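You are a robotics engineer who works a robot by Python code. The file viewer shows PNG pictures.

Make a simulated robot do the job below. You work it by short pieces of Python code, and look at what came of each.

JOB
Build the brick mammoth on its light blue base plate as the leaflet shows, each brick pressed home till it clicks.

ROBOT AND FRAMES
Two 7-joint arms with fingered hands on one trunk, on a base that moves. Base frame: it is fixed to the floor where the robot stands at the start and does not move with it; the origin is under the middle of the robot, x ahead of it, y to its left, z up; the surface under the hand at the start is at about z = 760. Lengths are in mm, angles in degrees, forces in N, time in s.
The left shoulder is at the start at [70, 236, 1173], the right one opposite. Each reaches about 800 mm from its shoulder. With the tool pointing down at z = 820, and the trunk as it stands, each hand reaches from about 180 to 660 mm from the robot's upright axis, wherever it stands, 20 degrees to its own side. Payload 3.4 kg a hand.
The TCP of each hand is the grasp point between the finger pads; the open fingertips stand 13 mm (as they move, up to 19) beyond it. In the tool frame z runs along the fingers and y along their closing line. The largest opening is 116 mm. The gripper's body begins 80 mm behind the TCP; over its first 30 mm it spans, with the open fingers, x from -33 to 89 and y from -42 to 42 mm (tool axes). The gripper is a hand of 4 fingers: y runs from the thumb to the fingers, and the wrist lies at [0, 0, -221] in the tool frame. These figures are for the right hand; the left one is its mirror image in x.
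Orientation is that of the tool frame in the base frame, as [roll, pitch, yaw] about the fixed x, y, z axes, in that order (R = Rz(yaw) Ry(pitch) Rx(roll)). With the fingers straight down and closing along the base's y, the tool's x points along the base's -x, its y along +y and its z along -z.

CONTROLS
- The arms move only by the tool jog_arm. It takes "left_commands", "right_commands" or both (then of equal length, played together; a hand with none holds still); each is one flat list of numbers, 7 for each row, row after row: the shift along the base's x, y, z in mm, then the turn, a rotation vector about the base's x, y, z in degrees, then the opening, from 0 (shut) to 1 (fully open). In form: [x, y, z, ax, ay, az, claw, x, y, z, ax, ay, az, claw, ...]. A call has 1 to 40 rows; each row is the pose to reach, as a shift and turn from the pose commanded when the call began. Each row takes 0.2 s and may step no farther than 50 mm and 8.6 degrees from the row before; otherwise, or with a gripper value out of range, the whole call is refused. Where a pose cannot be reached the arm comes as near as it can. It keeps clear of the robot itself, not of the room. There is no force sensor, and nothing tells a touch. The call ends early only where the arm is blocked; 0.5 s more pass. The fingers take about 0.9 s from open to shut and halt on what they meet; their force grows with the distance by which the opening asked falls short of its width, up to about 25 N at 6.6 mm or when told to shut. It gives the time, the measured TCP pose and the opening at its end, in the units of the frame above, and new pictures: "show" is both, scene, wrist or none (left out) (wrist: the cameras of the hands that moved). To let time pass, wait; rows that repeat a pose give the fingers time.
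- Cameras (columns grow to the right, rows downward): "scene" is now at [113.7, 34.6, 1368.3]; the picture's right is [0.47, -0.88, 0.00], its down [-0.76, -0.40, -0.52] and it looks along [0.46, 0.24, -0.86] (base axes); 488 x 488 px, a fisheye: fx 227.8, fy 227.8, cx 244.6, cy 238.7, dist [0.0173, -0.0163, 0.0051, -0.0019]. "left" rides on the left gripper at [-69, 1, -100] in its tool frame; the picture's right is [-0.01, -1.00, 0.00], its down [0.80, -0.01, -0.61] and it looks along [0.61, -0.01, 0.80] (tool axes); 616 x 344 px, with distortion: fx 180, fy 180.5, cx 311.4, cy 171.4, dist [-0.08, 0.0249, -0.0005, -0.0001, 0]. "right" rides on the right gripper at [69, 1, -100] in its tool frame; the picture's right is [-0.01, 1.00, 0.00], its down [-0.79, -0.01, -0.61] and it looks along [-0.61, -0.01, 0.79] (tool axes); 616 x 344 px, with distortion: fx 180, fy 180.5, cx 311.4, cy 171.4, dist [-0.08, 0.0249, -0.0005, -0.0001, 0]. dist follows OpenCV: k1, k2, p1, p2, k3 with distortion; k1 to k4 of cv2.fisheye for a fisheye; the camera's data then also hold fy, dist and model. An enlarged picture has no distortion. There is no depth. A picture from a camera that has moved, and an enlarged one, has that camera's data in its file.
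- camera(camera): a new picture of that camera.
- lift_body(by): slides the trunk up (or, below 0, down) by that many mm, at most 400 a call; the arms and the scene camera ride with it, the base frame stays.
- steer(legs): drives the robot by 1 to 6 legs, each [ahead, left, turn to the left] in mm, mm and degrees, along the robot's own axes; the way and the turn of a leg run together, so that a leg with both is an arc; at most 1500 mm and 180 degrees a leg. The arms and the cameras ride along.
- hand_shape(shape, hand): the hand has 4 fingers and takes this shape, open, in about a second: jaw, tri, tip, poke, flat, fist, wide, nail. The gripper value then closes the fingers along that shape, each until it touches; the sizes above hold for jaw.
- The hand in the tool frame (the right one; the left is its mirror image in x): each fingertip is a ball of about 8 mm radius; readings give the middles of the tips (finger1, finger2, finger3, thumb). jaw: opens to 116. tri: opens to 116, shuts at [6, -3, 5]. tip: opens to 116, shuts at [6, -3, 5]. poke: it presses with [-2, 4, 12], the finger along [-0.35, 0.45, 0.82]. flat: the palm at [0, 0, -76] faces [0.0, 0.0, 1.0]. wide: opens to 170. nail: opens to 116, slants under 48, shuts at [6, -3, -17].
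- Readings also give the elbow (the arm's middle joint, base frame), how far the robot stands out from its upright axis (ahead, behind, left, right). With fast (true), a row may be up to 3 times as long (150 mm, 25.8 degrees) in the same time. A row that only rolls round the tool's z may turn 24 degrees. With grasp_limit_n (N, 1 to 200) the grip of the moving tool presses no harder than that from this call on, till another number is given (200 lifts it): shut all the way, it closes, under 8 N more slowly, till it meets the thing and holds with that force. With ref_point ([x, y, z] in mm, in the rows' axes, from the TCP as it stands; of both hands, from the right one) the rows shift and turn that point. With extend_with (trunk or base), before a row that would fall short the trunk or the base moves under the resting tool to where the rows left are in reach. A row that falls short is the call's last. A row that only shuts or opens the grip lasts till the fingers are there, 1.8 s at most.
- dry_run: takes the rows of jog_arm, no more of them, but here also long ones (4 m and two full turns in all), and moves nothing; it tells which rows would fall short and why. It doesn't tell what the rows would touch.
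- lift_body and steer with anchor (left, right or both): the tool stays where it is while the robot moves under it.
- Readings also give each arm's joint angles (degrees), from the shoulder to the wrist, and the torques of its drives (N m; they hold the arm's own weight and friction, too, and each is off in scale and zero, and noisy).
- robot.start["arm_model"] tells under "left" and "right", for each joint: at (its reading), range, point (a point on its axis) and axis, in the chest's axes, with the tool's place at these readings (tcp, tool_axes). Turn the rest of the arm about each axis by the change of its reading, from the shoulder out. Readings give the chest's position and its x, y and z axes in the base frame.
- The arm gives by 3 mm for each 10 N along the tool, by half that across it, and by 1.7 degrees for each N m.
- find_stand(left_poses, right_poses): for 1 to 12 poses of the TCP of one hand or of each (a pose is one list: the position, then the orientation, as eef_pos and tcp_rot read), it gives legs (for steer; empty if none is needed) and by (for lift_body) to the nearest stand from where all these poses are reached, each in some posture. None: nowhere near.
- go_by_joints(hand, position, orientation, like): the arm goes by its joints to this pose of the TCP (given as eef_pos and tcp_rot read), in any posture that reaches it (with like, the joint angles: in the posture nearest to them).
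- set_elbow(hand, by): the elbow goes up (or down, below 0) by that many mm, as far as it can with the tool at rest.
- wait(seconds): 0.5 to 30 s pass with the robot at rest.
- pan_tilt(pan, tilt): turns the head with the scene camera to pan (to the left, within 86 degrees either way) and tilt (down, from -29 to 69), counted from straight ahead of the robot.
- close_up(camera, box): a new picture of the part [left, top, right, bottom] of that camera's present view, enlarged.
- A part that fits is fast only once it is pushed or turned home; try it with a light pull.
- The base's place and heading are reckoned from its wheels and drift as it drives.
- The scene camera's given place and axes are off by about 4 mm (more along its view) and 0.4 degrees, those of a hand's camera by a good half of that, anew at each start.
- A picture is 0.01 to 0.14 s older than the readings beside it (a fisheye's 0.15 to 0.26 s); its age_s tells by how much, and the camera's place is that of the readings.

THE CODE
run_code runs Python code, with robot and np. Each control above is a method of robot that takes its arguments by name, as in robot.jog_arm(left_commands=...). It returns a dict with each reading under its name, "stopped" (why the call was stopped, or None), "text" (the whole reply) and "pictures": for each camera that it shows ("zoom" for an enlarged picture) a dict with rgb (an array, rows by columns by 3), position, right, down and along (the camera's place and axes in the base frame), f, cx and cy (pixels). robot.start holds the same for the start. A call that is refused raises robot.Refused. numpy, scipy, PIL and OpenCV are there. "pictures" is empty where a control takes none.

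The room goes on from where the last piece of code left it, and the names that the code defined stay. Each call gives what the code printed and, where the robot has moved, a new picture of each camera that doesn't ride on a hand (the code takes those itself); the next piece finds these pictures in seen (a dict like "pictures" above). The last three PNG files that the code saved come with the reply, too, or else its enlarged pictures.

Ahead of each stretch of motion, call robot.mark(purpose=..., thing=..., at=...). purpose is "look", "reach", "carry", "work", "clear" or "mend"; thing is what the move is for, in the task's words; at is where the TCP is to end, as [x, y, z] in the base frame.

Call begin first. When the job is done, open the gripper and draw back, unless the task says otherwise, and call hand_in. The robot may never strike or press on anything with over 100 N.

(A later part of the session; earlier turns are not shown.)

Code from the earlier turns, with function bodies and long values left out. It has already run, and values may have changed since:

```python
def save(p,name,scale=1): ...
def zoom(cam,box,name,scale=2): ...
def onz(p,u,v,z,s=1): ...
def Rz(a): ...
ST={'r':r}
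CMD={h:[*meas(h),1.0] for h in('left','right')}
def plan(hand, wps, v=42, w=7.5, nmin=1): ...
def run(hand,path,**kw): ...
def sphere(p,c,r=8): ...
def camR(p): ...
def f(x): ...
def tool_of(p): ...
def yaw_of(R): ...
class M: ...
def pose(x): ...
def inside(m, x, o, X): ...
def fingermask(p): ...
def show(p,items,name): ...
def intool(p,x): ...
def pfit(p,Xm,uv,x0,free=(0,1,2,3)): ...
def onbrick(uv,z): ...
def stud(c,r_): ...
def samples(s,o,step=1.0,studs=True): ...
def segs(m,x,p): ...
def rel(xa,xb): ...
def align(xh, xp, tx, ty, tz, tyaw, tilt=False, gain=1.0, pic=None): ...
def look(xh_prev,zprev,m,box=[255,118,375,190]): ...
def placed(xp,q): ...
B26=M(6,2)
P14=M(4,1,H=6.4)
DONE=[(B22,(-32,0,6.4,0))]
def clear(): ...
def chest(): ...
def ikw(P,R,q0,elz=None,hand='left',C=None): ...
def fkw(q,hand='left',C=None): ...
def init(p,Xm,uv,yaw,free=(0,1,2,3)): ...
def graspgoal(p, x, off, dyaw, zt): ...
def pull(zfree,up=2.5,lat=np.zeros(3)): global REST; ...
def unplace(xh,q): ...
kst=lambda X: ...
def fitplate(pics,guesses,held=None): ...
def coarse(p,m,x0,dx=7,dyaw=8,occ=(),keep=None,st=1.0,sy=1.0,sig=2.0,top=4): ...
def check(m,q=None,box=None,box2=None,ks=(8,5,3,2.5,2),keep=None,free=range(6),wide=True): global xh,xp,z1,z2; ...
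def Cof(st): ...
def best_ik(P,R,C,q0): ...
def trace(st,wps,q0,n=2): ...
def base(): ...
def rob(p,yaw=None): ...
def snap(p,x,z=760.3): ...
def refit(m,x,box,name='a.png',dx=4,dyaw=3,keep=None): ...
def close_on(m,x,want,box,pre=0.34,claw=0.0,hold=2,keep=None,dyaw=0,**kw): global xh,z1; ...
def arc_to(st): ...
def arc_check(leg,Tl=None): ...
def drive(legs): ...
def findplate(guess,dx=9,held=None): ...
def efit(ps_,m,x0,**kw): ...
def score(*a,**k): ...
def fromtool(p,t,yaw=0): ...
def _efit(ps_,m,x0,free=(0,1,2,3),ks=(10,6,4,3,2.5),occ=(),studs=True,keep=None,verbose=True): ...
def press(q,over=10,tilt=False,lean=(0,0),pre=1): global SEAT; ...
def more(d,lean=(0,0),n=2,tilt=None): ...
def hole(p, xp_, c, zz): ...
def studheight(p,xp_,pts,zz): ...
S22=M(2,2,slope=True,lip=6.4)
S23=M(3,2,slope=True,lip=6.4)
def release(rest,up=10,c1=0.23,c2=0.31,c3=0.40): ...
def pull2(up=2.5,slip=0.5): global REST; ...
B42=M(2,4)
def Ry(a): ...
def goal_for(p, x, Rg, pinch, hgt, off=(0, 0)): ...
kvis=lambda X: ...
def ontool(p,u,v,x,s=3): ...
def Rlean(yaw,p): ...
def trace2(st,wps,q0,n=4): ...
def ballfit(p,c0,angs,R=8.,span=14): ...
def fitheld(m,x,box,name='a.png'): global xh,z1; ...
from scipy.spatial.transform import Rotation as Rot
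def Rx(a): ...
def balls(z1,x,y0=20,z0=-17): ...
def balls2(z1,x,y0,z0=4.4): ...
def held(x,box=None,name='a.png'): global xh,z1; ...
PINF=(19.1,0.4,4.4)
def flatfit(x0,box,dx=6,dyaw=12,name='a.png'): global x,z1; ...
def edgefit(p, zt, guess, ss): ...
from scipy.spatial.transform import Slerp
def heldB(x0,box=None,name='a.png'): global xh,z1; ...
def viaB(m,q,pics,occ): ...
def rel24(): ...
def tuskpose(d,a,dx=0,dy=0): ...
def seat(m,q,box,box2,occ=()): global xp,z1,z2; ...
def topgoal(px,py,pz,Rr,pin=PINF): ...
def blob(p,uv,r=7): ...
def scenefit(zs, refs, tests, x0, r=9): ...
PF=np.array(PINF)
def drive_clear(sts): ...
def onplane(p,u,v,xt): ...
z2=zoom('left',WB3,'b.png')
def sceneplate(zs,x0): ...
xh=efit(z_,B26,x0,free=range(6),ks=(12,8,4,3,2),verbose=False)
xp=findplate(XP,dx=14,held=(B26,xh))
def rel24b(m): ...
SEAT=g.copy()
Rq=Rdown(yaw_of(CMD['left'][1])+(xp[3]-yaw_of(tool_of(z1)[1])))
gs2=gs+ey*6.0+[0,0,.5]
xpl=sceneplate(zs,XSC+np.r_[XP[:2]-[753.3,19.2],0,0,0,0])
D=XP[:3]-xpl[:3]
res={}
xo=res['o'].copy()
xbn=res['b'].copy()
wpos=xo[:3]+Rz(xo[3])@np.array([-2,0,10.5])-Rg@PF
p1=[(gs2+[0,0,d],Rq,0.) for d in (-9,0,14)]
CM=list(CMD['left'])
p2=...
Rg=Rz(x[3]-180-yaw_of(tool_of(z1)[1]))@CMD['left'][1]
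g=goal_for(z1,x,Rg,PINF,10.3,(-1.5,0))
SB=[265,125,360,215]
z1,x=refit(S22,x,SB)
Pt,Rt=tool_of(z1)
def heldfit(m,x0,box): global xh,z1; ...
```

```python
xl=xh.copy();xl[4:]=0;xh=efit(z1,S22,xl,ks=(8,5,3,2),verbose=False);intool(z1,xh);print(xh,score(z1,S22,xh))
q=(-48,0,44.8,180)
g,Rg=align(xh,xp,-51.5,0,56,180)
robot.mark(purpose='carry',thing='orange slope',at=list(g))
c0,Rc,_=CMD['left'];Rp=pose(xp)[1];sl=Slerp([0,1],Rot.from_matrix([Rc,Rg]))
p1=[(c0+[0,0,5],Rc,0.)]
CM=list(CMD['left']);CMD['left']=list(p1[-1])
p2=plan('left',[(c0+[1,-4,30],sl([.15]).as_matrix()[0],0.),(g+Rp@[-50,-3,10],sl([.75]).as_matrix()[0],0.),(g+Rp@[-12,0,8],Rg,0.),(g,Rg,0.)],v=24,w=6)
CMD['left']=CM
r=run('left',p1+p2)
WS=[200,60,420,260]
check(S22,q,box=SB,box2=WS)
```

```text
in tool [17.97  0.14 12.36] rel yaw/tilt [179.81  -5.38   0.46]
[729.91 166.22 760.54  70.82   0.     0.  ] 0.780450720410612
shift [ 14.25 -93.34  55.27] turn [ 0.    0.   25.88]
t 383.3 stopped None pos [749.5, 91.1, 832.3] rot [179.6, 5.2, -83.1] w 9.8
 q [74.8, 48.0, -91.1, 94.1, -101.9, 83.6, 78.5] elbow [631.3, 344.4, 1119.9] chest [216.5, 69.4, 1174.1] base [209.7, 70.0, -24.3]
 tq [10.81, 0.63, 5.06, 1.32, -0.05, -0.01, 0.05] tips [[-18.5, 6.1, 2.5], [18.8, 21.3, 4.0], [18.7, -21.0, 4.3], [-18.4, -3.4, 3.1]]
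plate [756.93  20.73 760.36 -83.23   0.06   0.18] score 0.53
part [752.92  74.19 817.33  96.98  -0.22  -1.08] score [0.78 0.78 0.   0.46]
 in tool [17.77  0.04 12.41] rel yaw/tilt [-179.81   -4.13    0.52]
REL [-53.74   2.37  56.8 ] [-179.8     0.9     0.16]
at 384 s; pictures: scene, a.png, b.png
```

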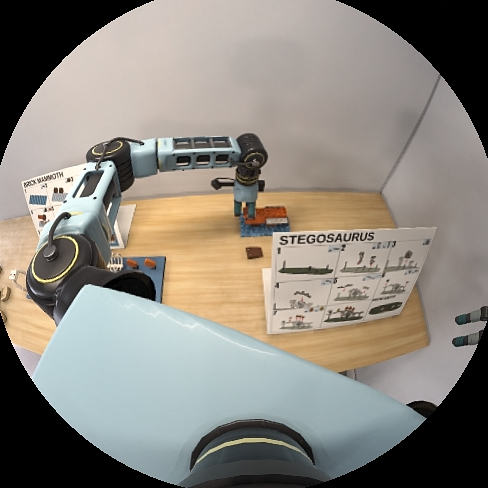

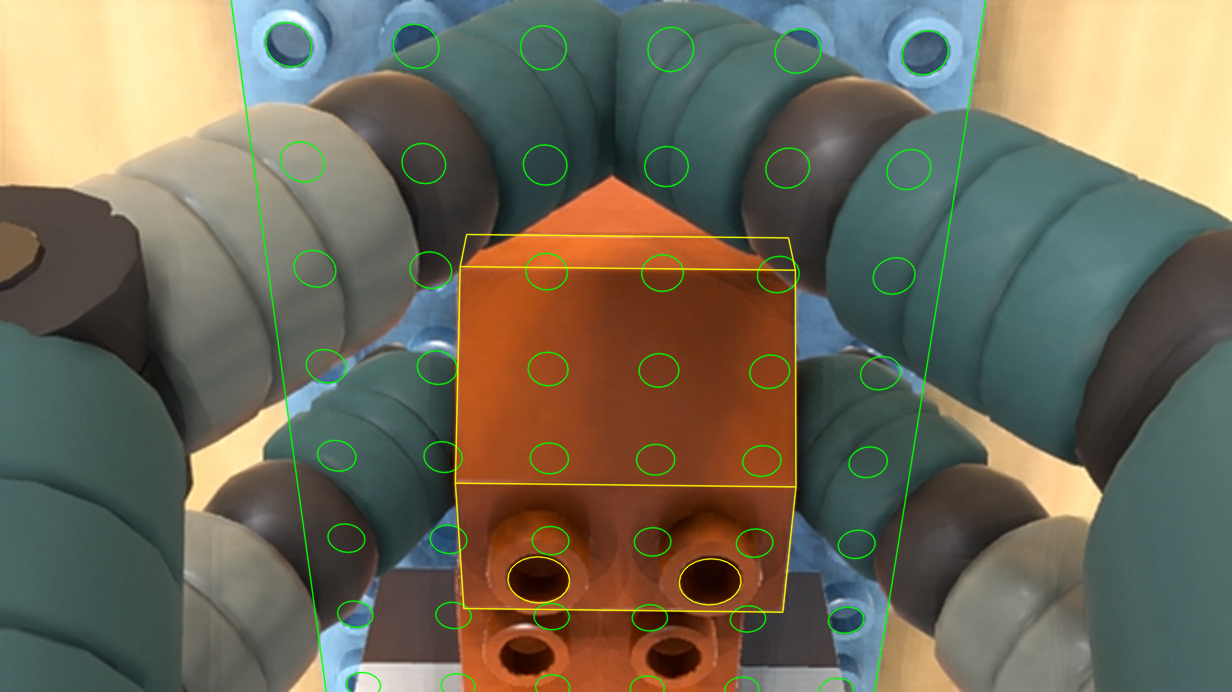

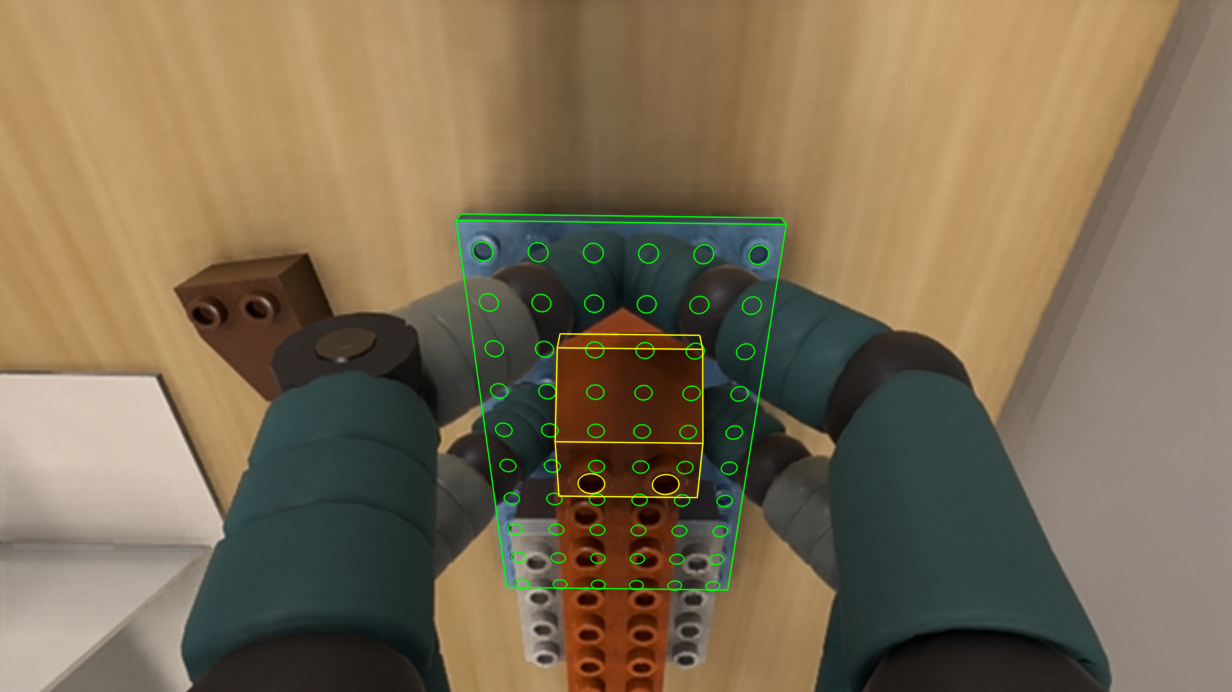

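```python
def viaall(m):
    out=[]
    for m_,q_ in [(B26,(16,0,44.8,0)),(P14,(32,24,44.8,180)),(P14,(32,-24,44.8,180)),(B42,(16,0,25.6,0))]:
        oc=[(m,xh)]+[(mm,placed(xp,qq)) for mm,qq in DONE if qq!=q_]
        a=efit([z1,z2],m_,placed(xp,q_),free=(0,1),ks=(5,3,2.5,2),occ=oc,verbose=False);d=rel(a,xp)[0]-q_[:3];print(q_,'offset',d,'%.2f'%score(z2,m_,a,oc));out.append(d)
    return np.array(out)
o=viaall(S22)
zs=zoom('scene',[232,195,284,245],'c.png')
xpl=sceneplate(zs,xpl)
xg=placed(xpl,tuple(rel(xh,xp)[0])+(180,));show(zs,[(S22,xg),(B26,placed(xpl,(16,0,44.8,0)))],'c.png')
```

```text
(16, 0, 44.8, 0) offset [ 0.02 -0.05  0.  ] 1.00
(32, 24, 44.8, 180) offset [ 0.03 -0.02  0.  ] 0.88
(32, -24, 44.8, 180) offset [ 0.37 -0.23  0.  ] 0.92
(16, 0, 25.6, 0) offset [0.46 0.03 0.  ] 0.97
plate [760.74  15.52 757.06 -83.21   0.     0.  ] 0.92
at 386 s; pictures: c.png
```

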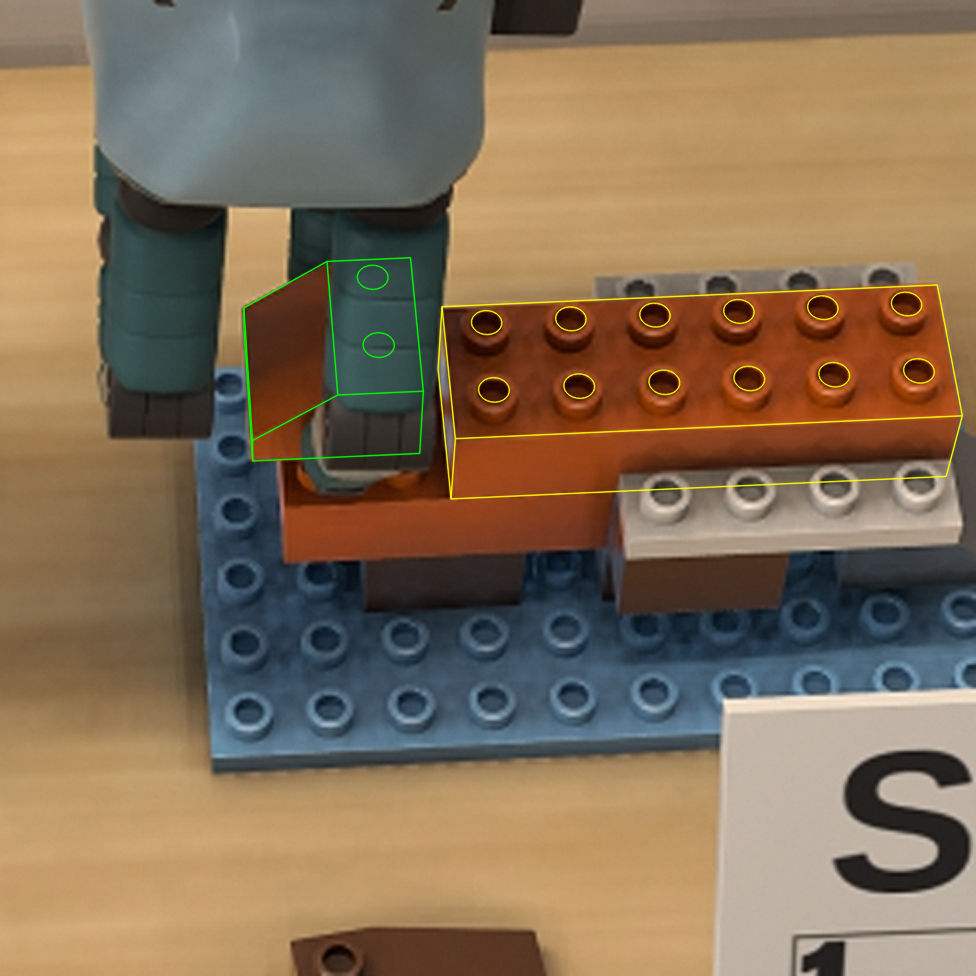

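```python
g,Rg=align(xh,xp,-48.6,0,51.2,180)
robot.mark(purpose='carry',thing='orange slope',at=list(g))
r=run('left',plan('left',[(g,Rg,0.)],nmin=2))
check(S22,q,box=SB,box2=WS);o=viaall(S22)
```

```text
shift [-1.69 -5.36 -5.61] turn [ 0.   0.  -0.2]
t 387.4 stopped None pos [747.3, 86.4, 826.4] rot [179.7, 5.2, -83.1] w 9.8
 q [74.2, 47.0, -91.3, 93.4, -102.5, 82.9, 79.1] elbow [631.3, 342.2, 1115.0] chest [216.5, 69.4, 1174.1] base [209.7, 70.0, -24.3]
 tq [10.79, 0.1, 4.92, 0.76, -0.08, -0.04, 0.05] tips [[-18.5, 6.1, 2.5], [18.8, 21.3, 4.0], [18.7, -21.0, 4.3], [-18.4, -3.4, 3.1]]
plate [757.08  19.94 759.49 -83.39  -0.13   0.39] score 0.56
part [751.38  67.21 810.16  96.79  -0.18  -1.04] score [0.84 0.84 0.59]
 in tool [17.76  0.06 12.42] rel yaw/tilt [-179.8    -4.15    0.51]
REL [-47.95  -0.35  50.34] [-179.82    0.65    0.3 ]
(16, 0, 44.8, 0) offset [-0.19 -0.12 -0.  ] 1.00
(32, 24, 44.8, 180) offset [ 0.12 -0.02  0.  ] 0.86
(32, -24, 44.8, 180) offset [ 0.1  -0.26  0.  ] 0.90
(16, 0, 25.6, 0) offset [ 0.28 -0.01  0.  ] 0.98
at 388 s; pictures: scene, a.png, b.png
```

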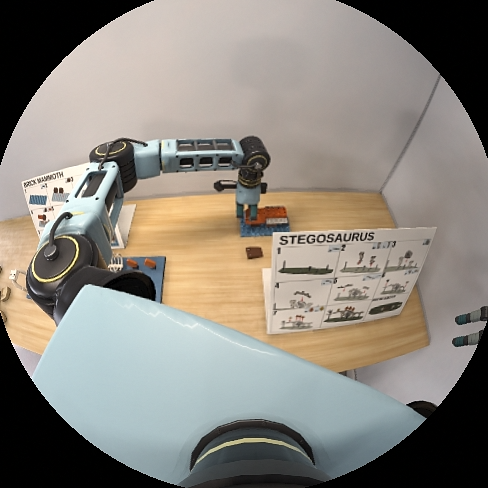

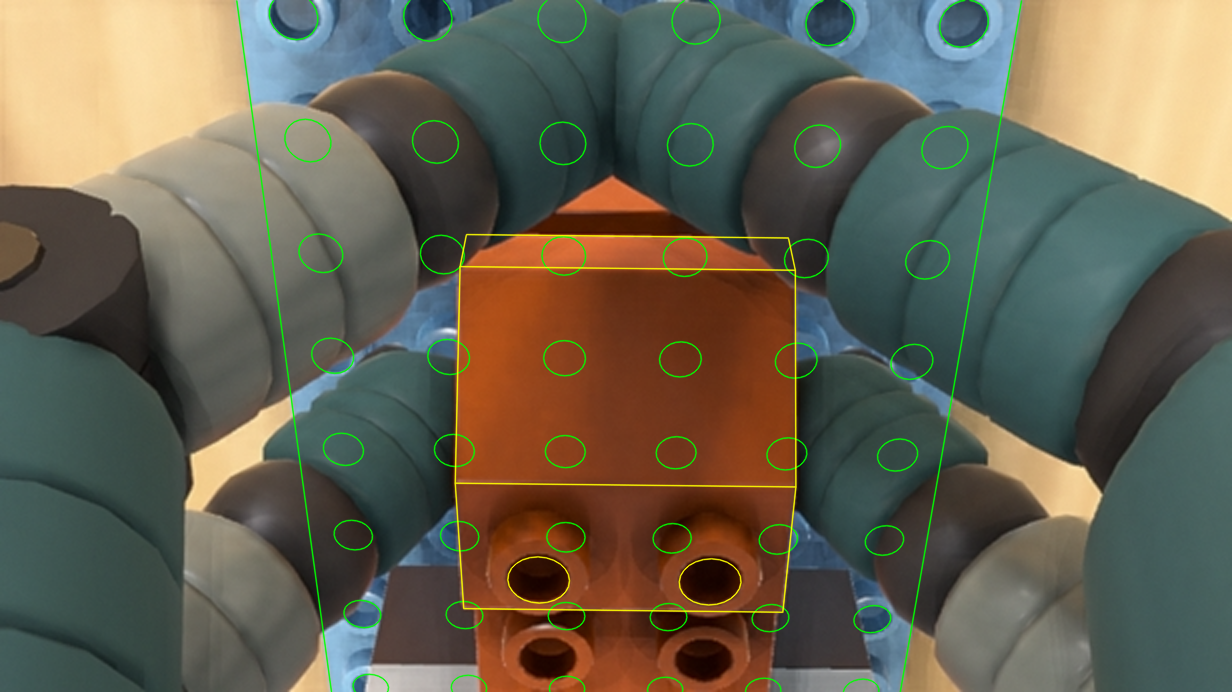

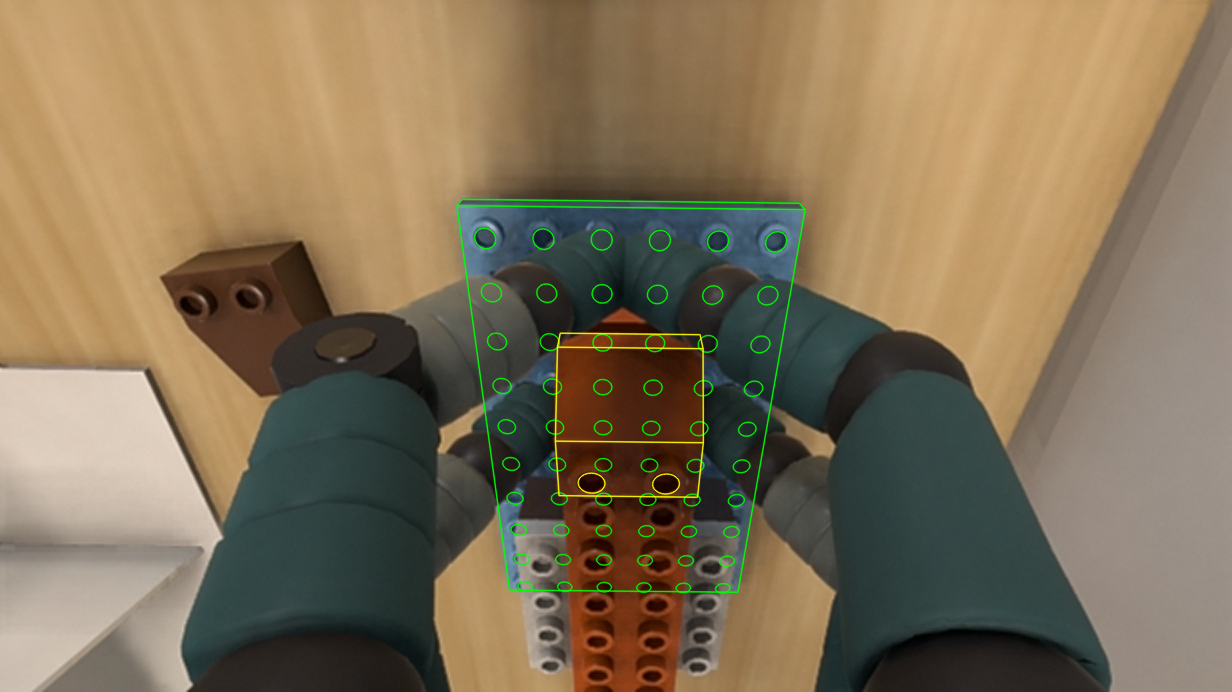

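```python
robot.mark(purpose='work',thing='orange slope',at=list(CMD['left'][0]-[0,0,5.5]))
press((-48,-.05,44.8,180),over=12,pre=0)
check(S22,q,box=SB,box2=WS);o=viaall(S22)
```

```text
shift [ 0.32  0.12 -5.55] turn [ 0.    0.   -0.18]
t 389.9 stopped None pos [748.3, 85.5, 818.0] rot [179.9, 4.5, -83.4] w 10.6
 q [73.1, 46.5, -91.4, 92.0, -103.1, 81.3, 77.9] elbow [631.7, 339.2, 1113.2] chest [212.8, 71.6, 1173.8] base [209.7, 70.0, -24.3]
 tq [2.98, -0.47, -0.64, 0.65, -0.06, -0.89, -0.07] tips [[-18.5, 6.1, 2.5], [19.0, 19.4, 4.3], [19.1, -20.1, 3.0], [-18.4, -3.4, 3.1]]
cmd [748.27  85.88 808.82] seat [748.27  85.88 820.82]
plate [756.77  20.44 759.16 -83.38  -0.04   0.3 ] score 0.55
part [751.02  67.1  804.02  95.6    1.44  -0.05] score [0.79 0.79 0.53 0.79]
 in tool [17.46  0.76 10.45] rel yaw/tilt [179.17  -4.41  -1.39]
REL [-47.25  -0.36  44.61] [178.97  -0.22  -1.39]
(16, 0, 44.8, 0) offset [-0.03 -0.13 -0.  ] 0.99
(32, 24, 44.8, 180) offset [-0.   -0.04 -0.  ] 0.84
(32, -24, 44.8, 180) offset [ 0.04 -0.23  0.  ] 0.84
(16, 0, 25.6, 0) offset [ 0.73 -0.06  0.  ] 0.99
at 391 s; pictures: scene, a.png, b.png
```

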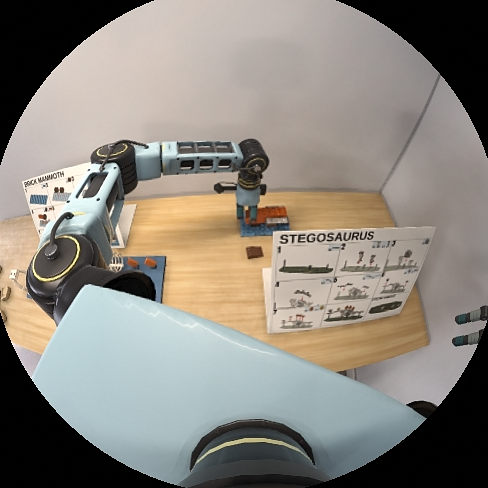

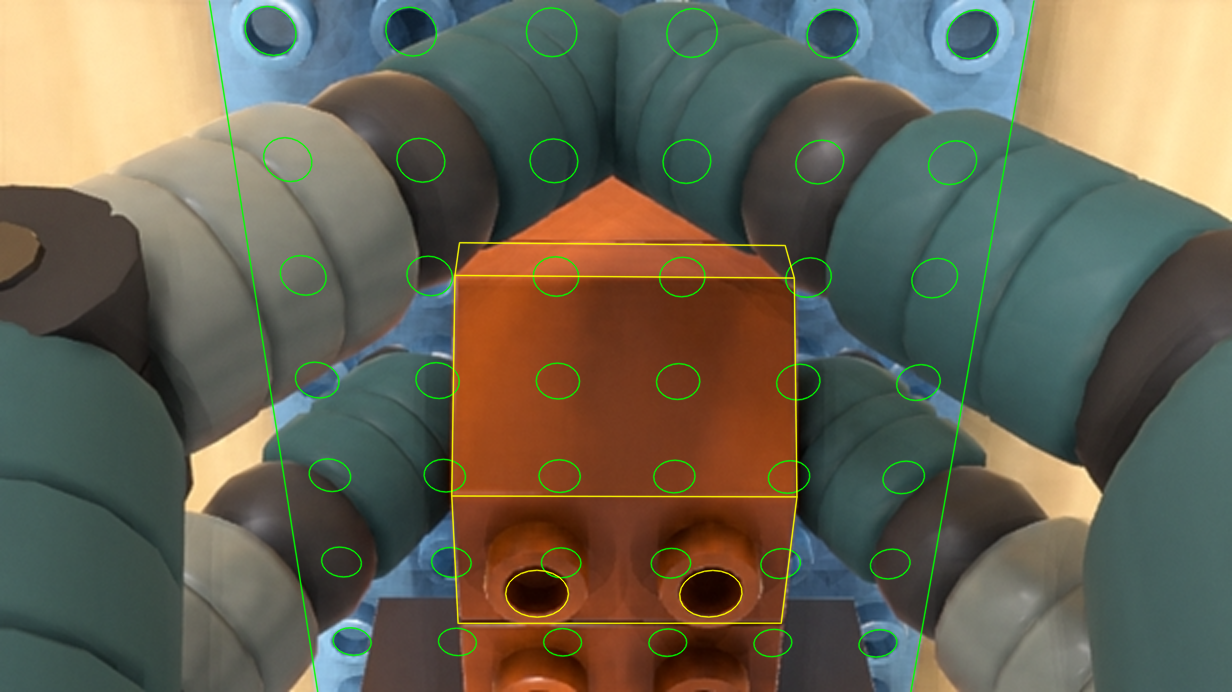

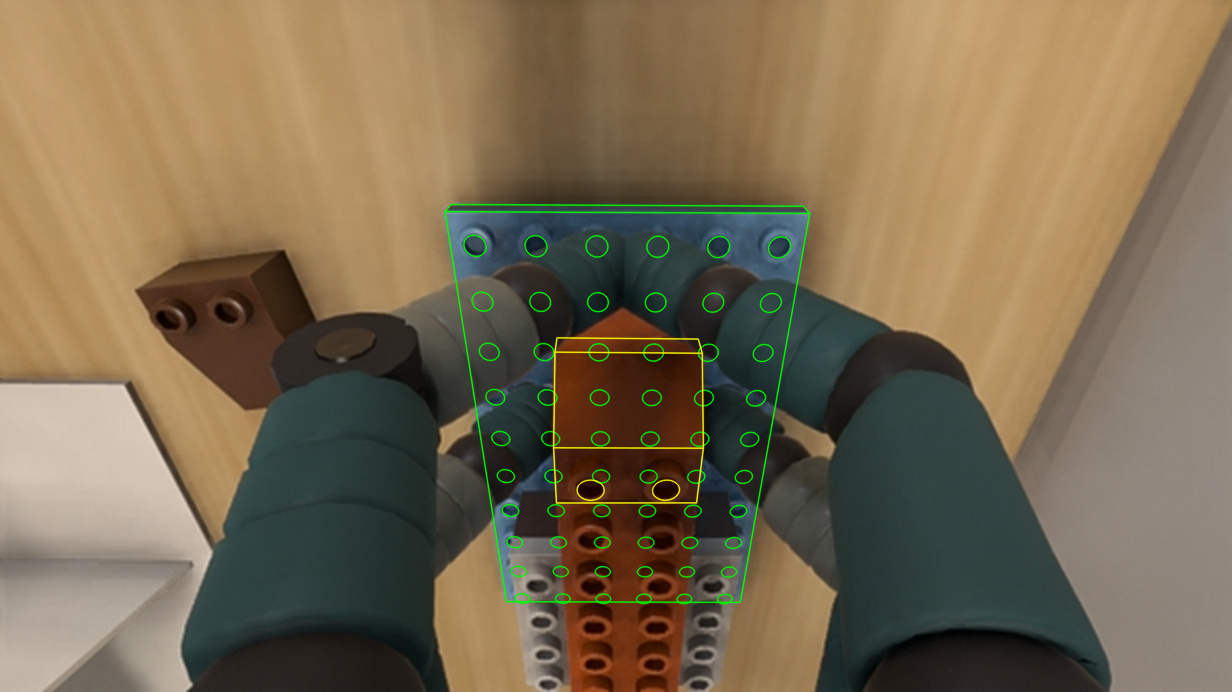

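```python
robot.mark(purpose='work',thing='orange slope (pull check)',at=list(SEAT))
pull2(up=2.5,slip=1.3)
check(S22,q,box=SB,box2=WS);o=viaall(S22)
zz=zoom('left',[290,140,335,170],'b.png')
```

```text
t 392.0 stopped None pos [748.3, 85.6, 823.0] rot [179.8, 5.2, -83.6] w 10.5
 q [73.7, 46.7, -91.3, 92.9, -102.9, 82.5, 78.5] elbow [632.0, 337.9, 1114.5] chest [217.5, 69.2, 1174.1] base [209.8, 69.9, -24.4]
 tq [12.17, 0.04, 4.96, 1.37, -0.05, 0.14, -0.01] tips [[-18.5, 6.1, 2.5], [19.0, 21.5, 4.3], [19.1, -20.6, 3.4], [-18.4, -3.4, 3.1]]
plate [756.28  21.7  760.7  -83.48   0.     1.21] score 0.50
part [751.22  67.73 805.82  96.42  -0.15  -1.54] score [0.81 0.81 0.81]
 in tool [17.87  0.24 12.33] rel yaw/tilt [-179.8    -3.66    0.52]
REL [-47.25   0.2   44.13] [179.9    0.33   0.14]
(16, 0, 44.8, 0) offset [0.19 1.49 0.  ] 0.97
(32, 24, 44.8, 180) offset [ 0.48 -2.03  0.01] 0.68
(32, -24, 44.8, 180) offset [0.59 1.13 0.01] 0.84
(16, 0, 25.6, 0) offset [ 0.7  -0.07  0.01] 0.58
at 395 s; pictures: scene, a.png, b.png
```

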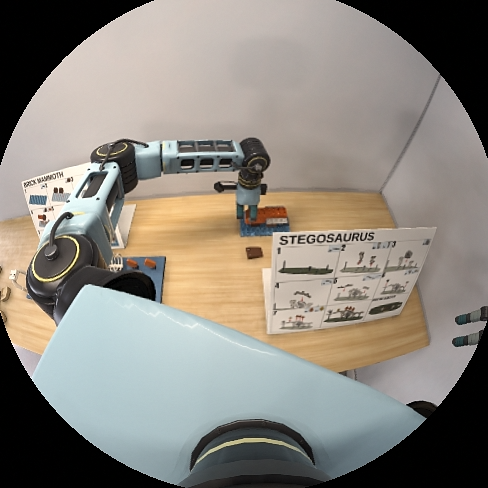

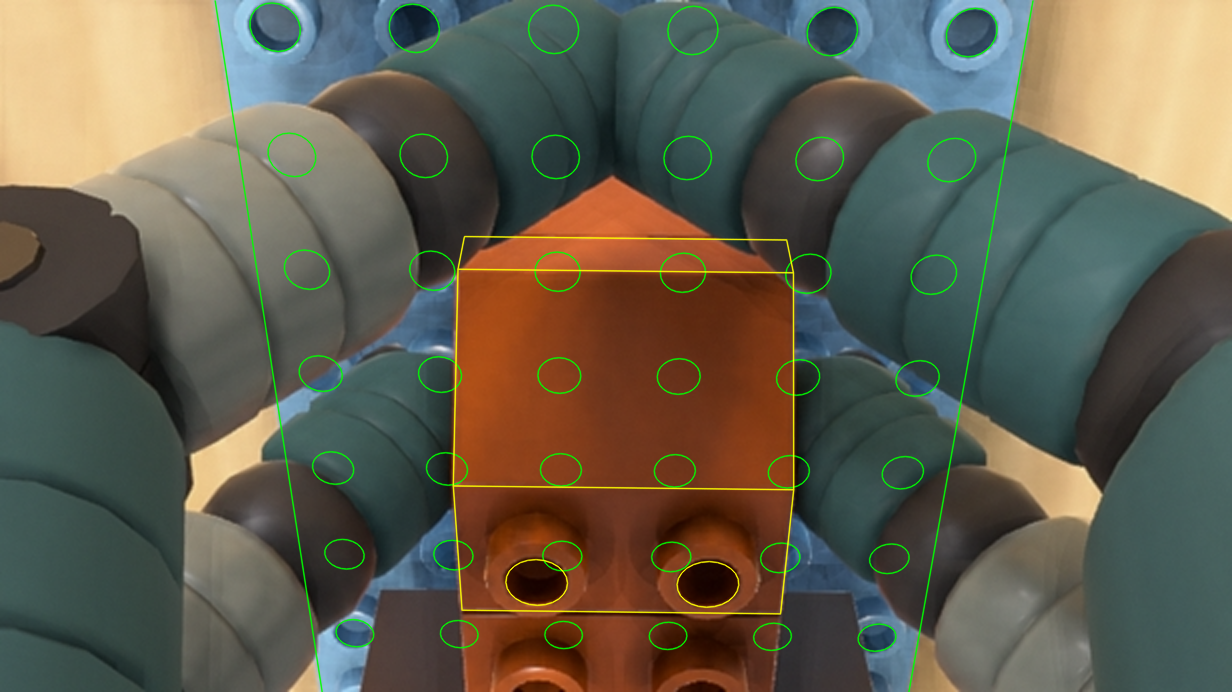

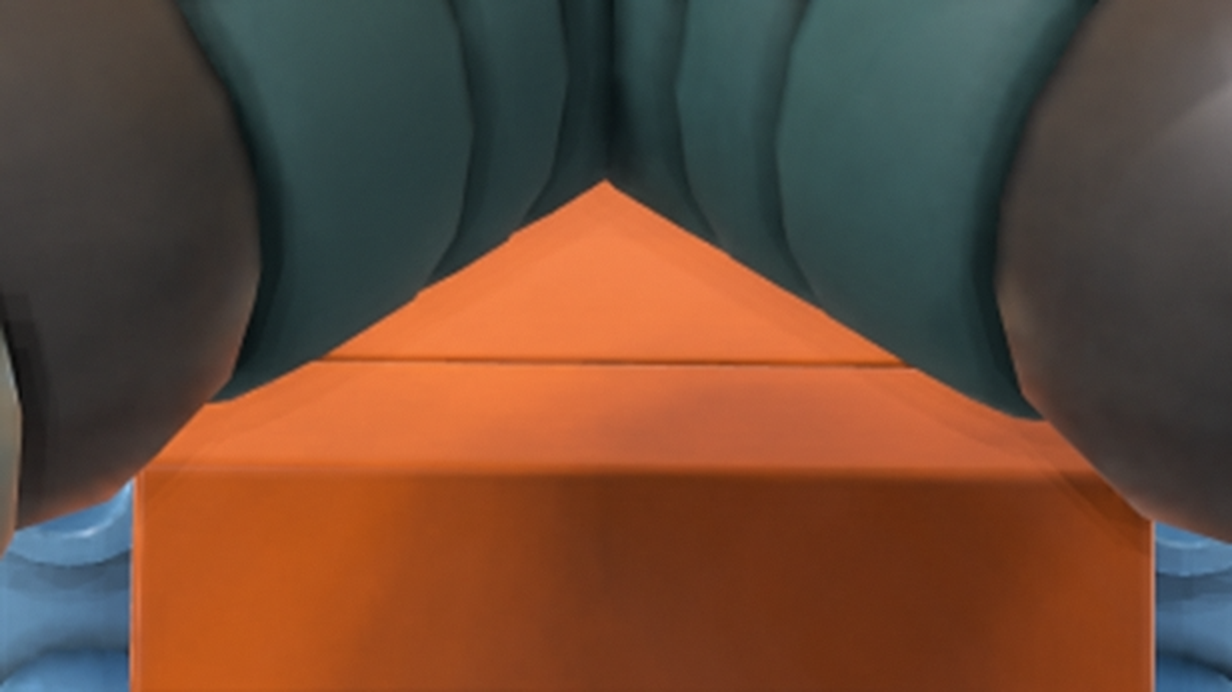

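```python
robot.mark(purpose='clear',thing='orange slope',at=list(SEAT+[0,0,30]))
release(SEAT-[0,0,1.2],up=26)
xs=seat(S22,q,[255,100,370,215],WS);xh=xs;o=viaall(S22)
```

```text
t 397.3 stopped None pos [749.3, 86.7, 845.0] rot [179.7, 5.2, -83.7] w 46.2
 q [75.9, 47.6, -90.9, 94.4, -101.3, 84.5, 78.6] elbow [632.3, 345.4, 1127.6] chest [216.4, 70.2, 1177.8] base [209.7, 70.0, -24.3]
 tq [11.92, 0.54, 5.13, 0.94, 0.0, 0.12, -0.02] tips [[-19.0, 30.9, 4.0], [19.7, 31.3, 5.7], [18.9, -31.1, 5.0], [-17.9, -30.6, 3.8]]
plate [757.73  22.15 760.04 -83.73  -0.22   0.5 ] score 0.98
REL [-48.04  -0.13  44.55] [179.54   1.55  -0.33] score 0.81
(16, 0, 44.8, 0) offset [-0.14 -0.1  -0.  ] 0.98
(32, 24, 44.8, 180) offset [0.07 0.1  0.  ] 0.93
(32, -24, 44.8, 180) offset [ 0.09 -0.14  0.  ] 0.90
(16, 0, 25.6, 0) offset [ 0.31 -0.03  0.  ] 0.99
at 397 s; pictures: scene, a.png, b.png
```

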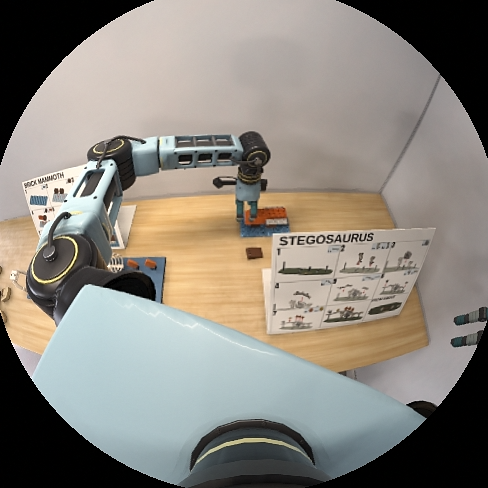

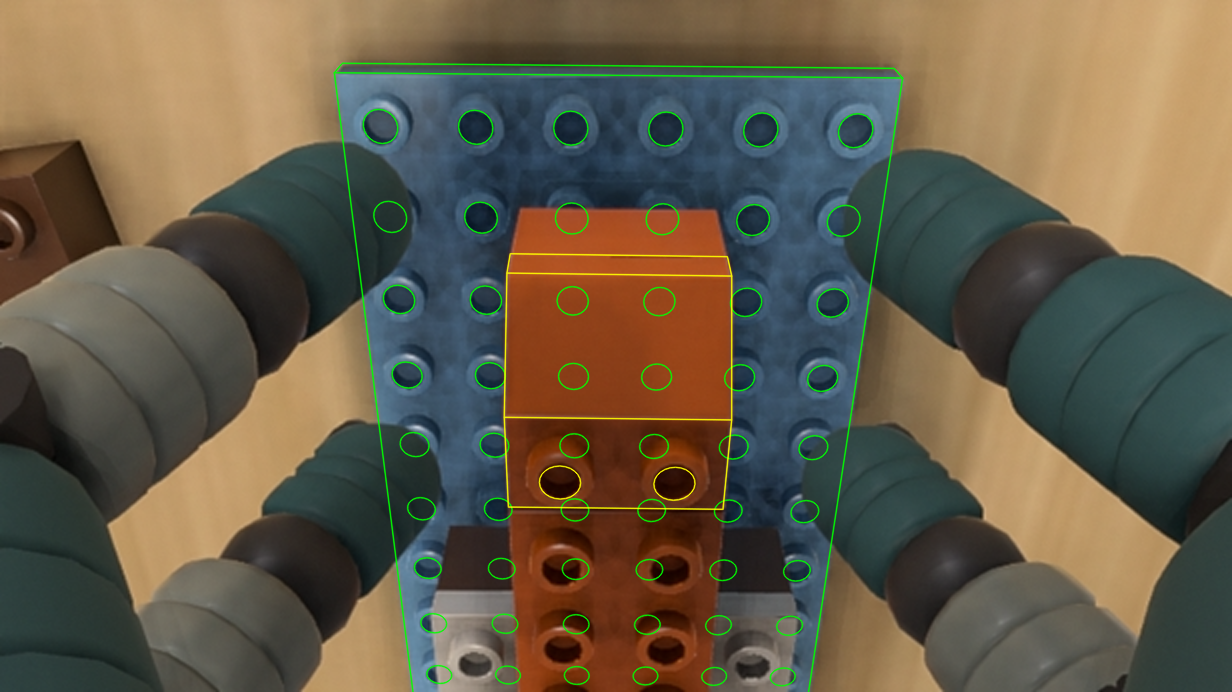

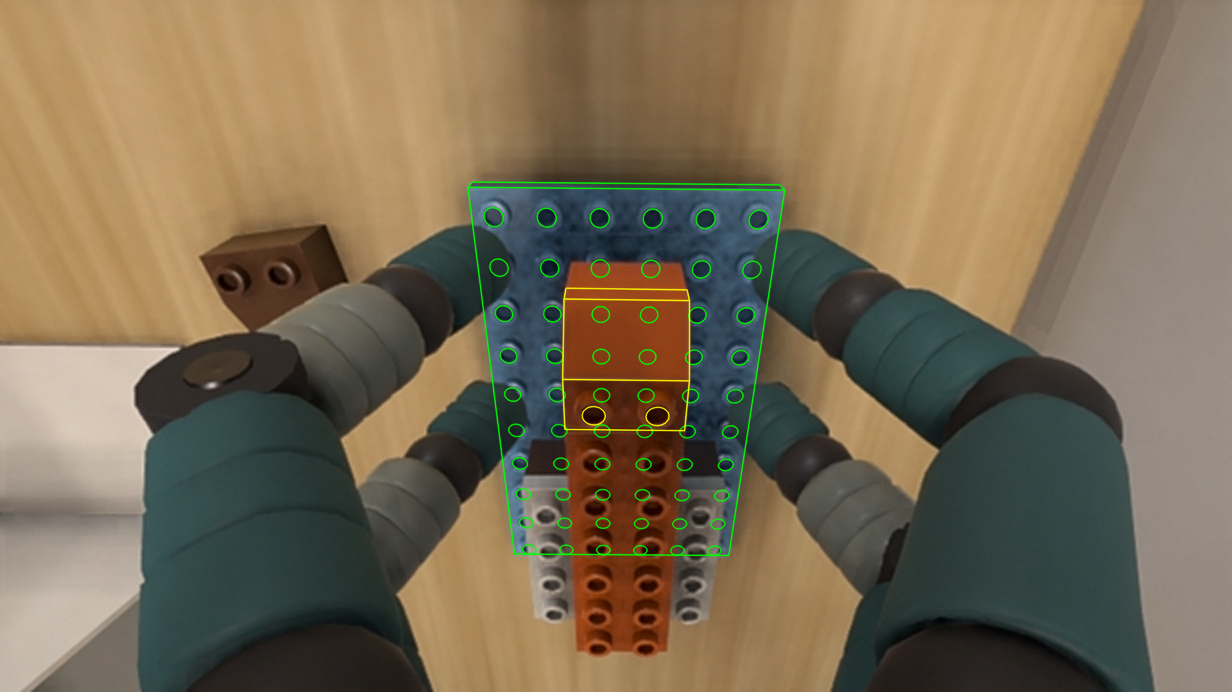

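```python
DONE.append((S22,q));XP=xp.copy()
pf=robot.camera(camera='left')['pictures']['left'];save(pf,'c.png',2)
zb=zoom('left',[150,110,270,230],'b.png')
cs=[efit(zb,S23,a,ks=(8,5,3,2),verbose=False) for a in coarse(zb,S23,xbn,dx=6,dyaw=4,top=3)]
sc=[score(zb,S23,a) for a in cs];xb=cs[int(np.argmax(sc))];print(xb,sc);show(zb,[(S23,xb)],'b.png')
w=np.array(onz(z2,181,346,762,2));print('stand corner',w,(w-xbn[:3])@Rz(xbn[3]))
w=np.array(onz(z2,0,343,762,2));print('stand edge',w,(w-xbn[:3])@Rz(xbn[3]))
w=np.array(onz(z2,140,516,762,2));print('fin foot',w,(w-xbn[:3])@Rz(xbn[3]))
qn=ST['r']['left_joint angles'];b=base()
trace2(tuple(b)+(1174,),[(749,87,845,-83.7,-5),(680,60,835,-78,3),(648,34,800,-75.3,5),(648,34,775,-75.3,5),(648,34,830,-75.3,5),(760,-35,850,-83.7,5)],qn)
trace2(tuple(b)+(1174,),[(749,87,845,-83.7,-5),(680,80,835,-78,-10),(639,71,800,-75.3,-13),(639,71,777,-75.3,-13),(639,71,830,-75.3,-13),(760,3,850,-83.7,-13)],qn)
```

```text
[644.33  49.5  759.01 -75.78   0.     0.  ] [np.float64(0.6123350030898321), np.float64(0.6122947668569518), np.float64(0.6122585186945603)]
stand corner [596.95  25.95 762.  ] [ 10.72 -51.63   2.22]
stand edge [532.45  19.35 762.  ] [   0.68 -115.68    2.22]
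fin foot [556.35 -63.29 762.  ] [  86.68 -113.6     2.22]
(np.float64(209.7), np.float64(70.0), np.float64(-24.3), 1174) S [ 370.42  254.53 1174.  ]
   (749, 87, 845, -83.7, -5) err 0.0 [  76.   48.  -91.   93. -101.   84.   77.] el [ 627.  340. 1126.] wr [ 751.   68. 1066.] LS 203 LM 221
   (680, 60, 835, -78, 3) err 0.0 [  72.   53.  -91.  110. -106.   77.   95.] el [ 616.  364. 1117.] wr [ 678.   71. 1056.] LS 136 LM 207
   (648, 34, 800, -75.3, 5) err 0.0 [  68.   48.  -93.  112. -113.   73.  105.] el [ 617.  347. 1096.] wr [ 643.   53. 1021.] LS 95 LM 211
   (648, 34, 775, -75.3, 5) err 0.0 [  65.   47.  -94.  109. -115.   70.  105.] el [ 616.  342. 1087.] wr [643.  53. 996.] LS 101 LM 212
   (648, 34, 830, -75.3, 5) err 0.0 [  70.   50.  -91.  114. -110.   76.  106.] el [ 619.  351. 1108.] wr [ 643.   53. 1051.] LS 97 LM 210
   (760, -35, 850, -83.7, 5) err 0.0 [  75.   31.  -87.   78. -100.   78.   78.] el [ 638.  261. 1113.] wr [ 758.  -16. 1071.] LS 181 LM 276
(np.float64(209.7), np.float64(70.0), np.float64(-24.3), 1174) S [ 370.42  254.53 1174.  ]
   (749, 87, 845, -83.7, -5) err 0.0 [  76.   48.  -91.   93. -101.   84.   77.] el [ 627.  340. 1126.] wr [ 751.   68. 1066.] LS 203 LM 221
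   (680, 80, 835, -78, -10) err 0.0 [  81.   46. -100.  104. -100.   85.   96.] el [ 632.  330. 1136.] wr [ 688.   42. 1053.] LS 138 LM 230
   (639, 71, 800, -75.3, -13) err 0.0 [  77.   41. -103.  105. -102.   84.  106.] el [ 634.  310. 1117.] wr [ 652.   23. 1016.] LS 99 LM 238
   (639, 71, 777, -75.3, -13) err 0.0 [  74.   40. -104.  102. -104.   82.  105.] el [ 632.  305. 1107.] wr [652.  23. 993.] LS 103 LM 239
   (639, 71, 830, -75.3, -13) err 0.0 [  83.   42. -105.  108.  -97.   85.  107.] el [ 637.  312. 1142.] wr [ 652.   23. 1046.] LS 99 LM 244
   (760, 3, 850, -83.7, -13) err 0.0 [  87.   22. -107.   69.  -88.   85.   77.] el [ 642.  218. 1155.] wr [ 766.  -46. 1066.] LS 181 LM 326
at 397 s; pictures: c.png, b.png
```

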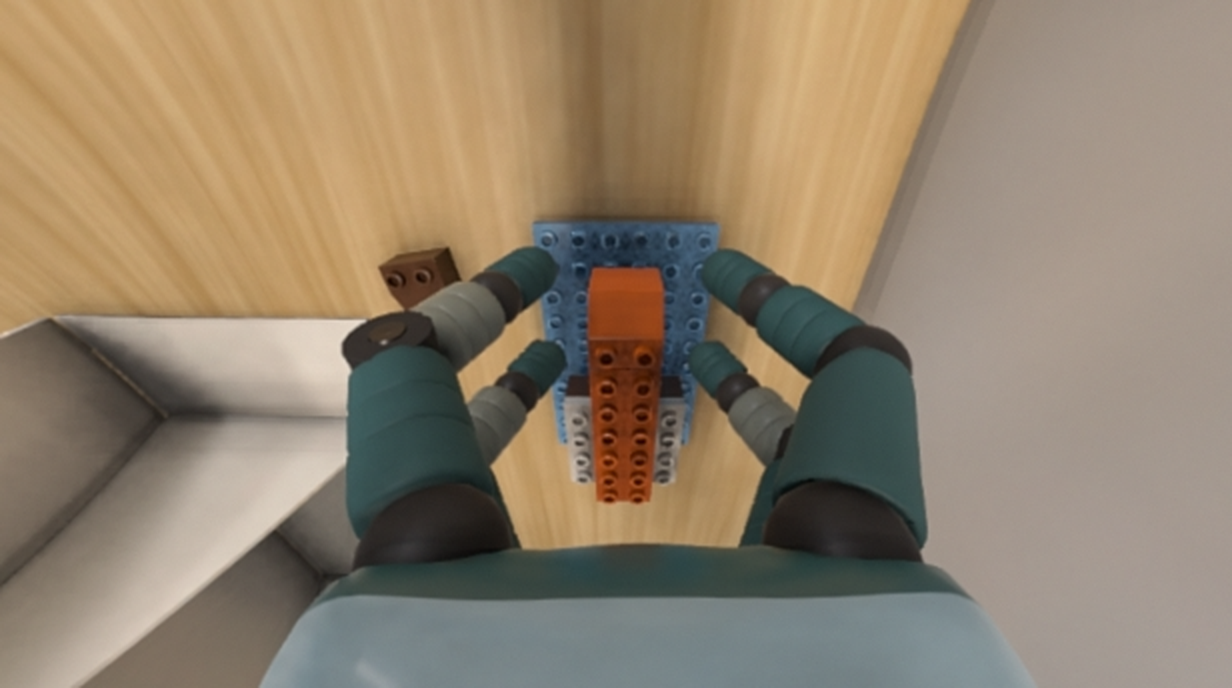

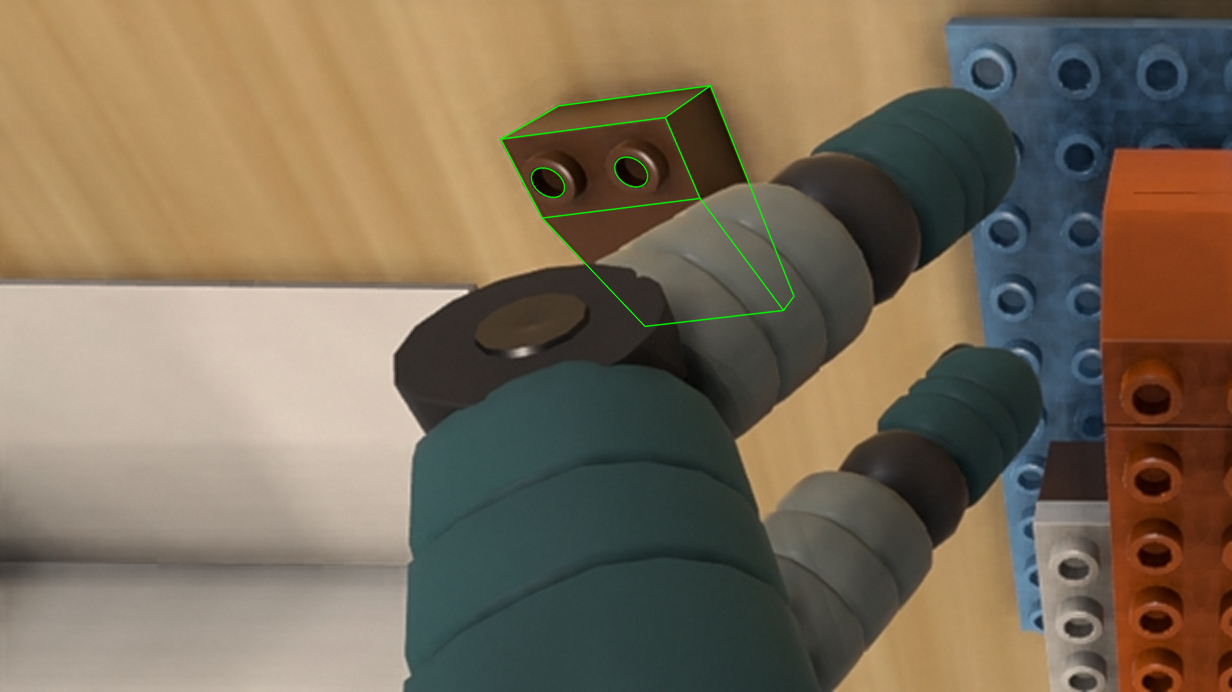

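```python
PN=np.array([-19.1,.4,4.4])
xb[2]=760.0
Rg=Rlean(xb[3],5)
wpos=xb[:3]+Rz(xb[3])@np.array([-2.5,0,10])-Rg@PN;print(wpos)
robot.mark(purpose='reach',thing='brown slope',at=list(wpos))
c0=CMD['left'][0]
r=run('left',plan('left',[(c0+[-12,-4,14],Rlean(-83,-4),.42),((675,52,848),Rlean(-78,2),.46),(wpos+[0,0,26],Rg,.48)],v=30,w=7));clear()
z1,x=refit(S23,xb,[260,70,365,180],dx=5,dyaw=4)
```

```text
[648.68  33.95 776.05]
t 399.1 stopped None pos [648.9, 34.1, 802.6] rot [179.5, -4.5, -76.0] w 54.4
 q [67.1, 47.9, -92.3, 111.9, -112.6, 73.6, 105.1] elbow [623.5, 347.8, 1095.4] chest [216.1, 70.2, 1177.8] base [209.7, 70.0, -24.3]
 tq [9.3, 1.12, 4.24, 2.51, -0.12, -0.17, -0.04] tips [[-18.1, 35.0, 3.6], [19.4, 35.1, 3.9], [19.5, -35.2, 5.5], [-17.4, -35.0, 4.7]]
 clearance (axis) steg fore 98 upper 302 hand 98 | mam fore 206 upper 206 hand 453
part [645.37  49.1  760.13 -75.63   0.     0.  ] [0.79 0.79 0.79]
 in tool [-20.89   1.4   39.95] rel yaw/tilt [0.38 4.56 0.6 ]
at 399 s; pictures: scene, a.png
```

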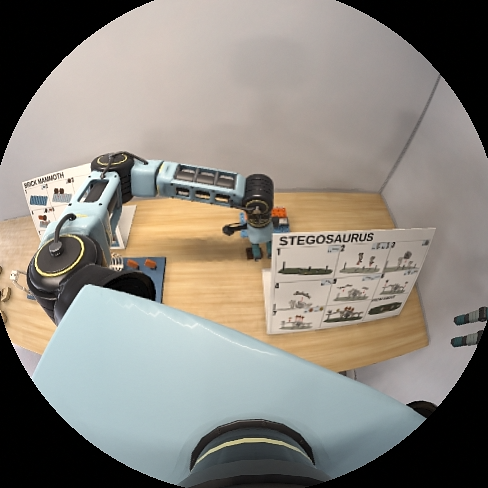

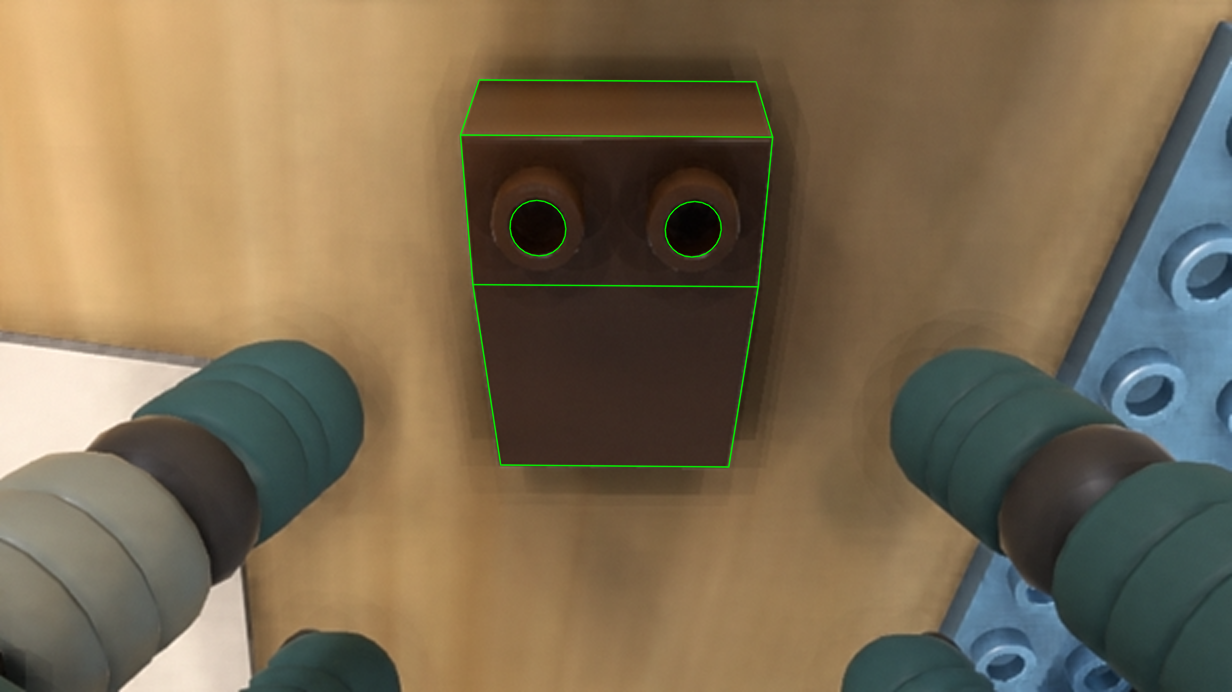

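```python
Rg=Rz(x[3]-yaw_of(tool_of(z1)[1]))@CMD['left'][1]
g=goal_for(z1,x,Rg,PN,10.3,(-2.2,0));print(g-CMD['left'][0])
robot.mark(purpose='reach',thing='brown slope',at=list(g))
r=run('left',plan('left',[(g,Rg,.42)],v=12,nmin=3))
BB=[260,85,365,190]
z1,x=refit(S23,x,BB)
Pt,Rt=tool_of(z1);print('near pair in part',(Pt+Rt@PN-x[:3])@Rz(x[3]))
```

```text
[ -1.49   0.88 -25.12]
t 400.1 stopped None pos [647.9, 35.6, 777.7] rot [179.8, -5.0, -75.5] w 48.2
 q [66.8, 47.3, -95.7, 110.4, -114.7, 69.8, 106.2] elbow [623.2, 347.5, 1090.4] chest [216.6, 69.1, 1174.4] base [209.7, 70.0, -24.3]
 tq [9.36, 0.11, 3.93, 2.24, -0.16, -0.22, 0.04] tips [[-19.4, 32.0, 5.3], [19.2, 32.1, 5.1], [19.3, -32.3, 3.9], [-18.1, -32.3, 3.8]]
part [645.07  48.06 760.72 -75.58   0.     0.  ] [0.77 0.77 0.77]
 in tool [-17.24   1.11  15.24] rel yaw/tilt [-0.05  4.99  0.11]
near pair in part [-2.8   0.73 10.64]
at 400 s; pictures: scene, a.png
```

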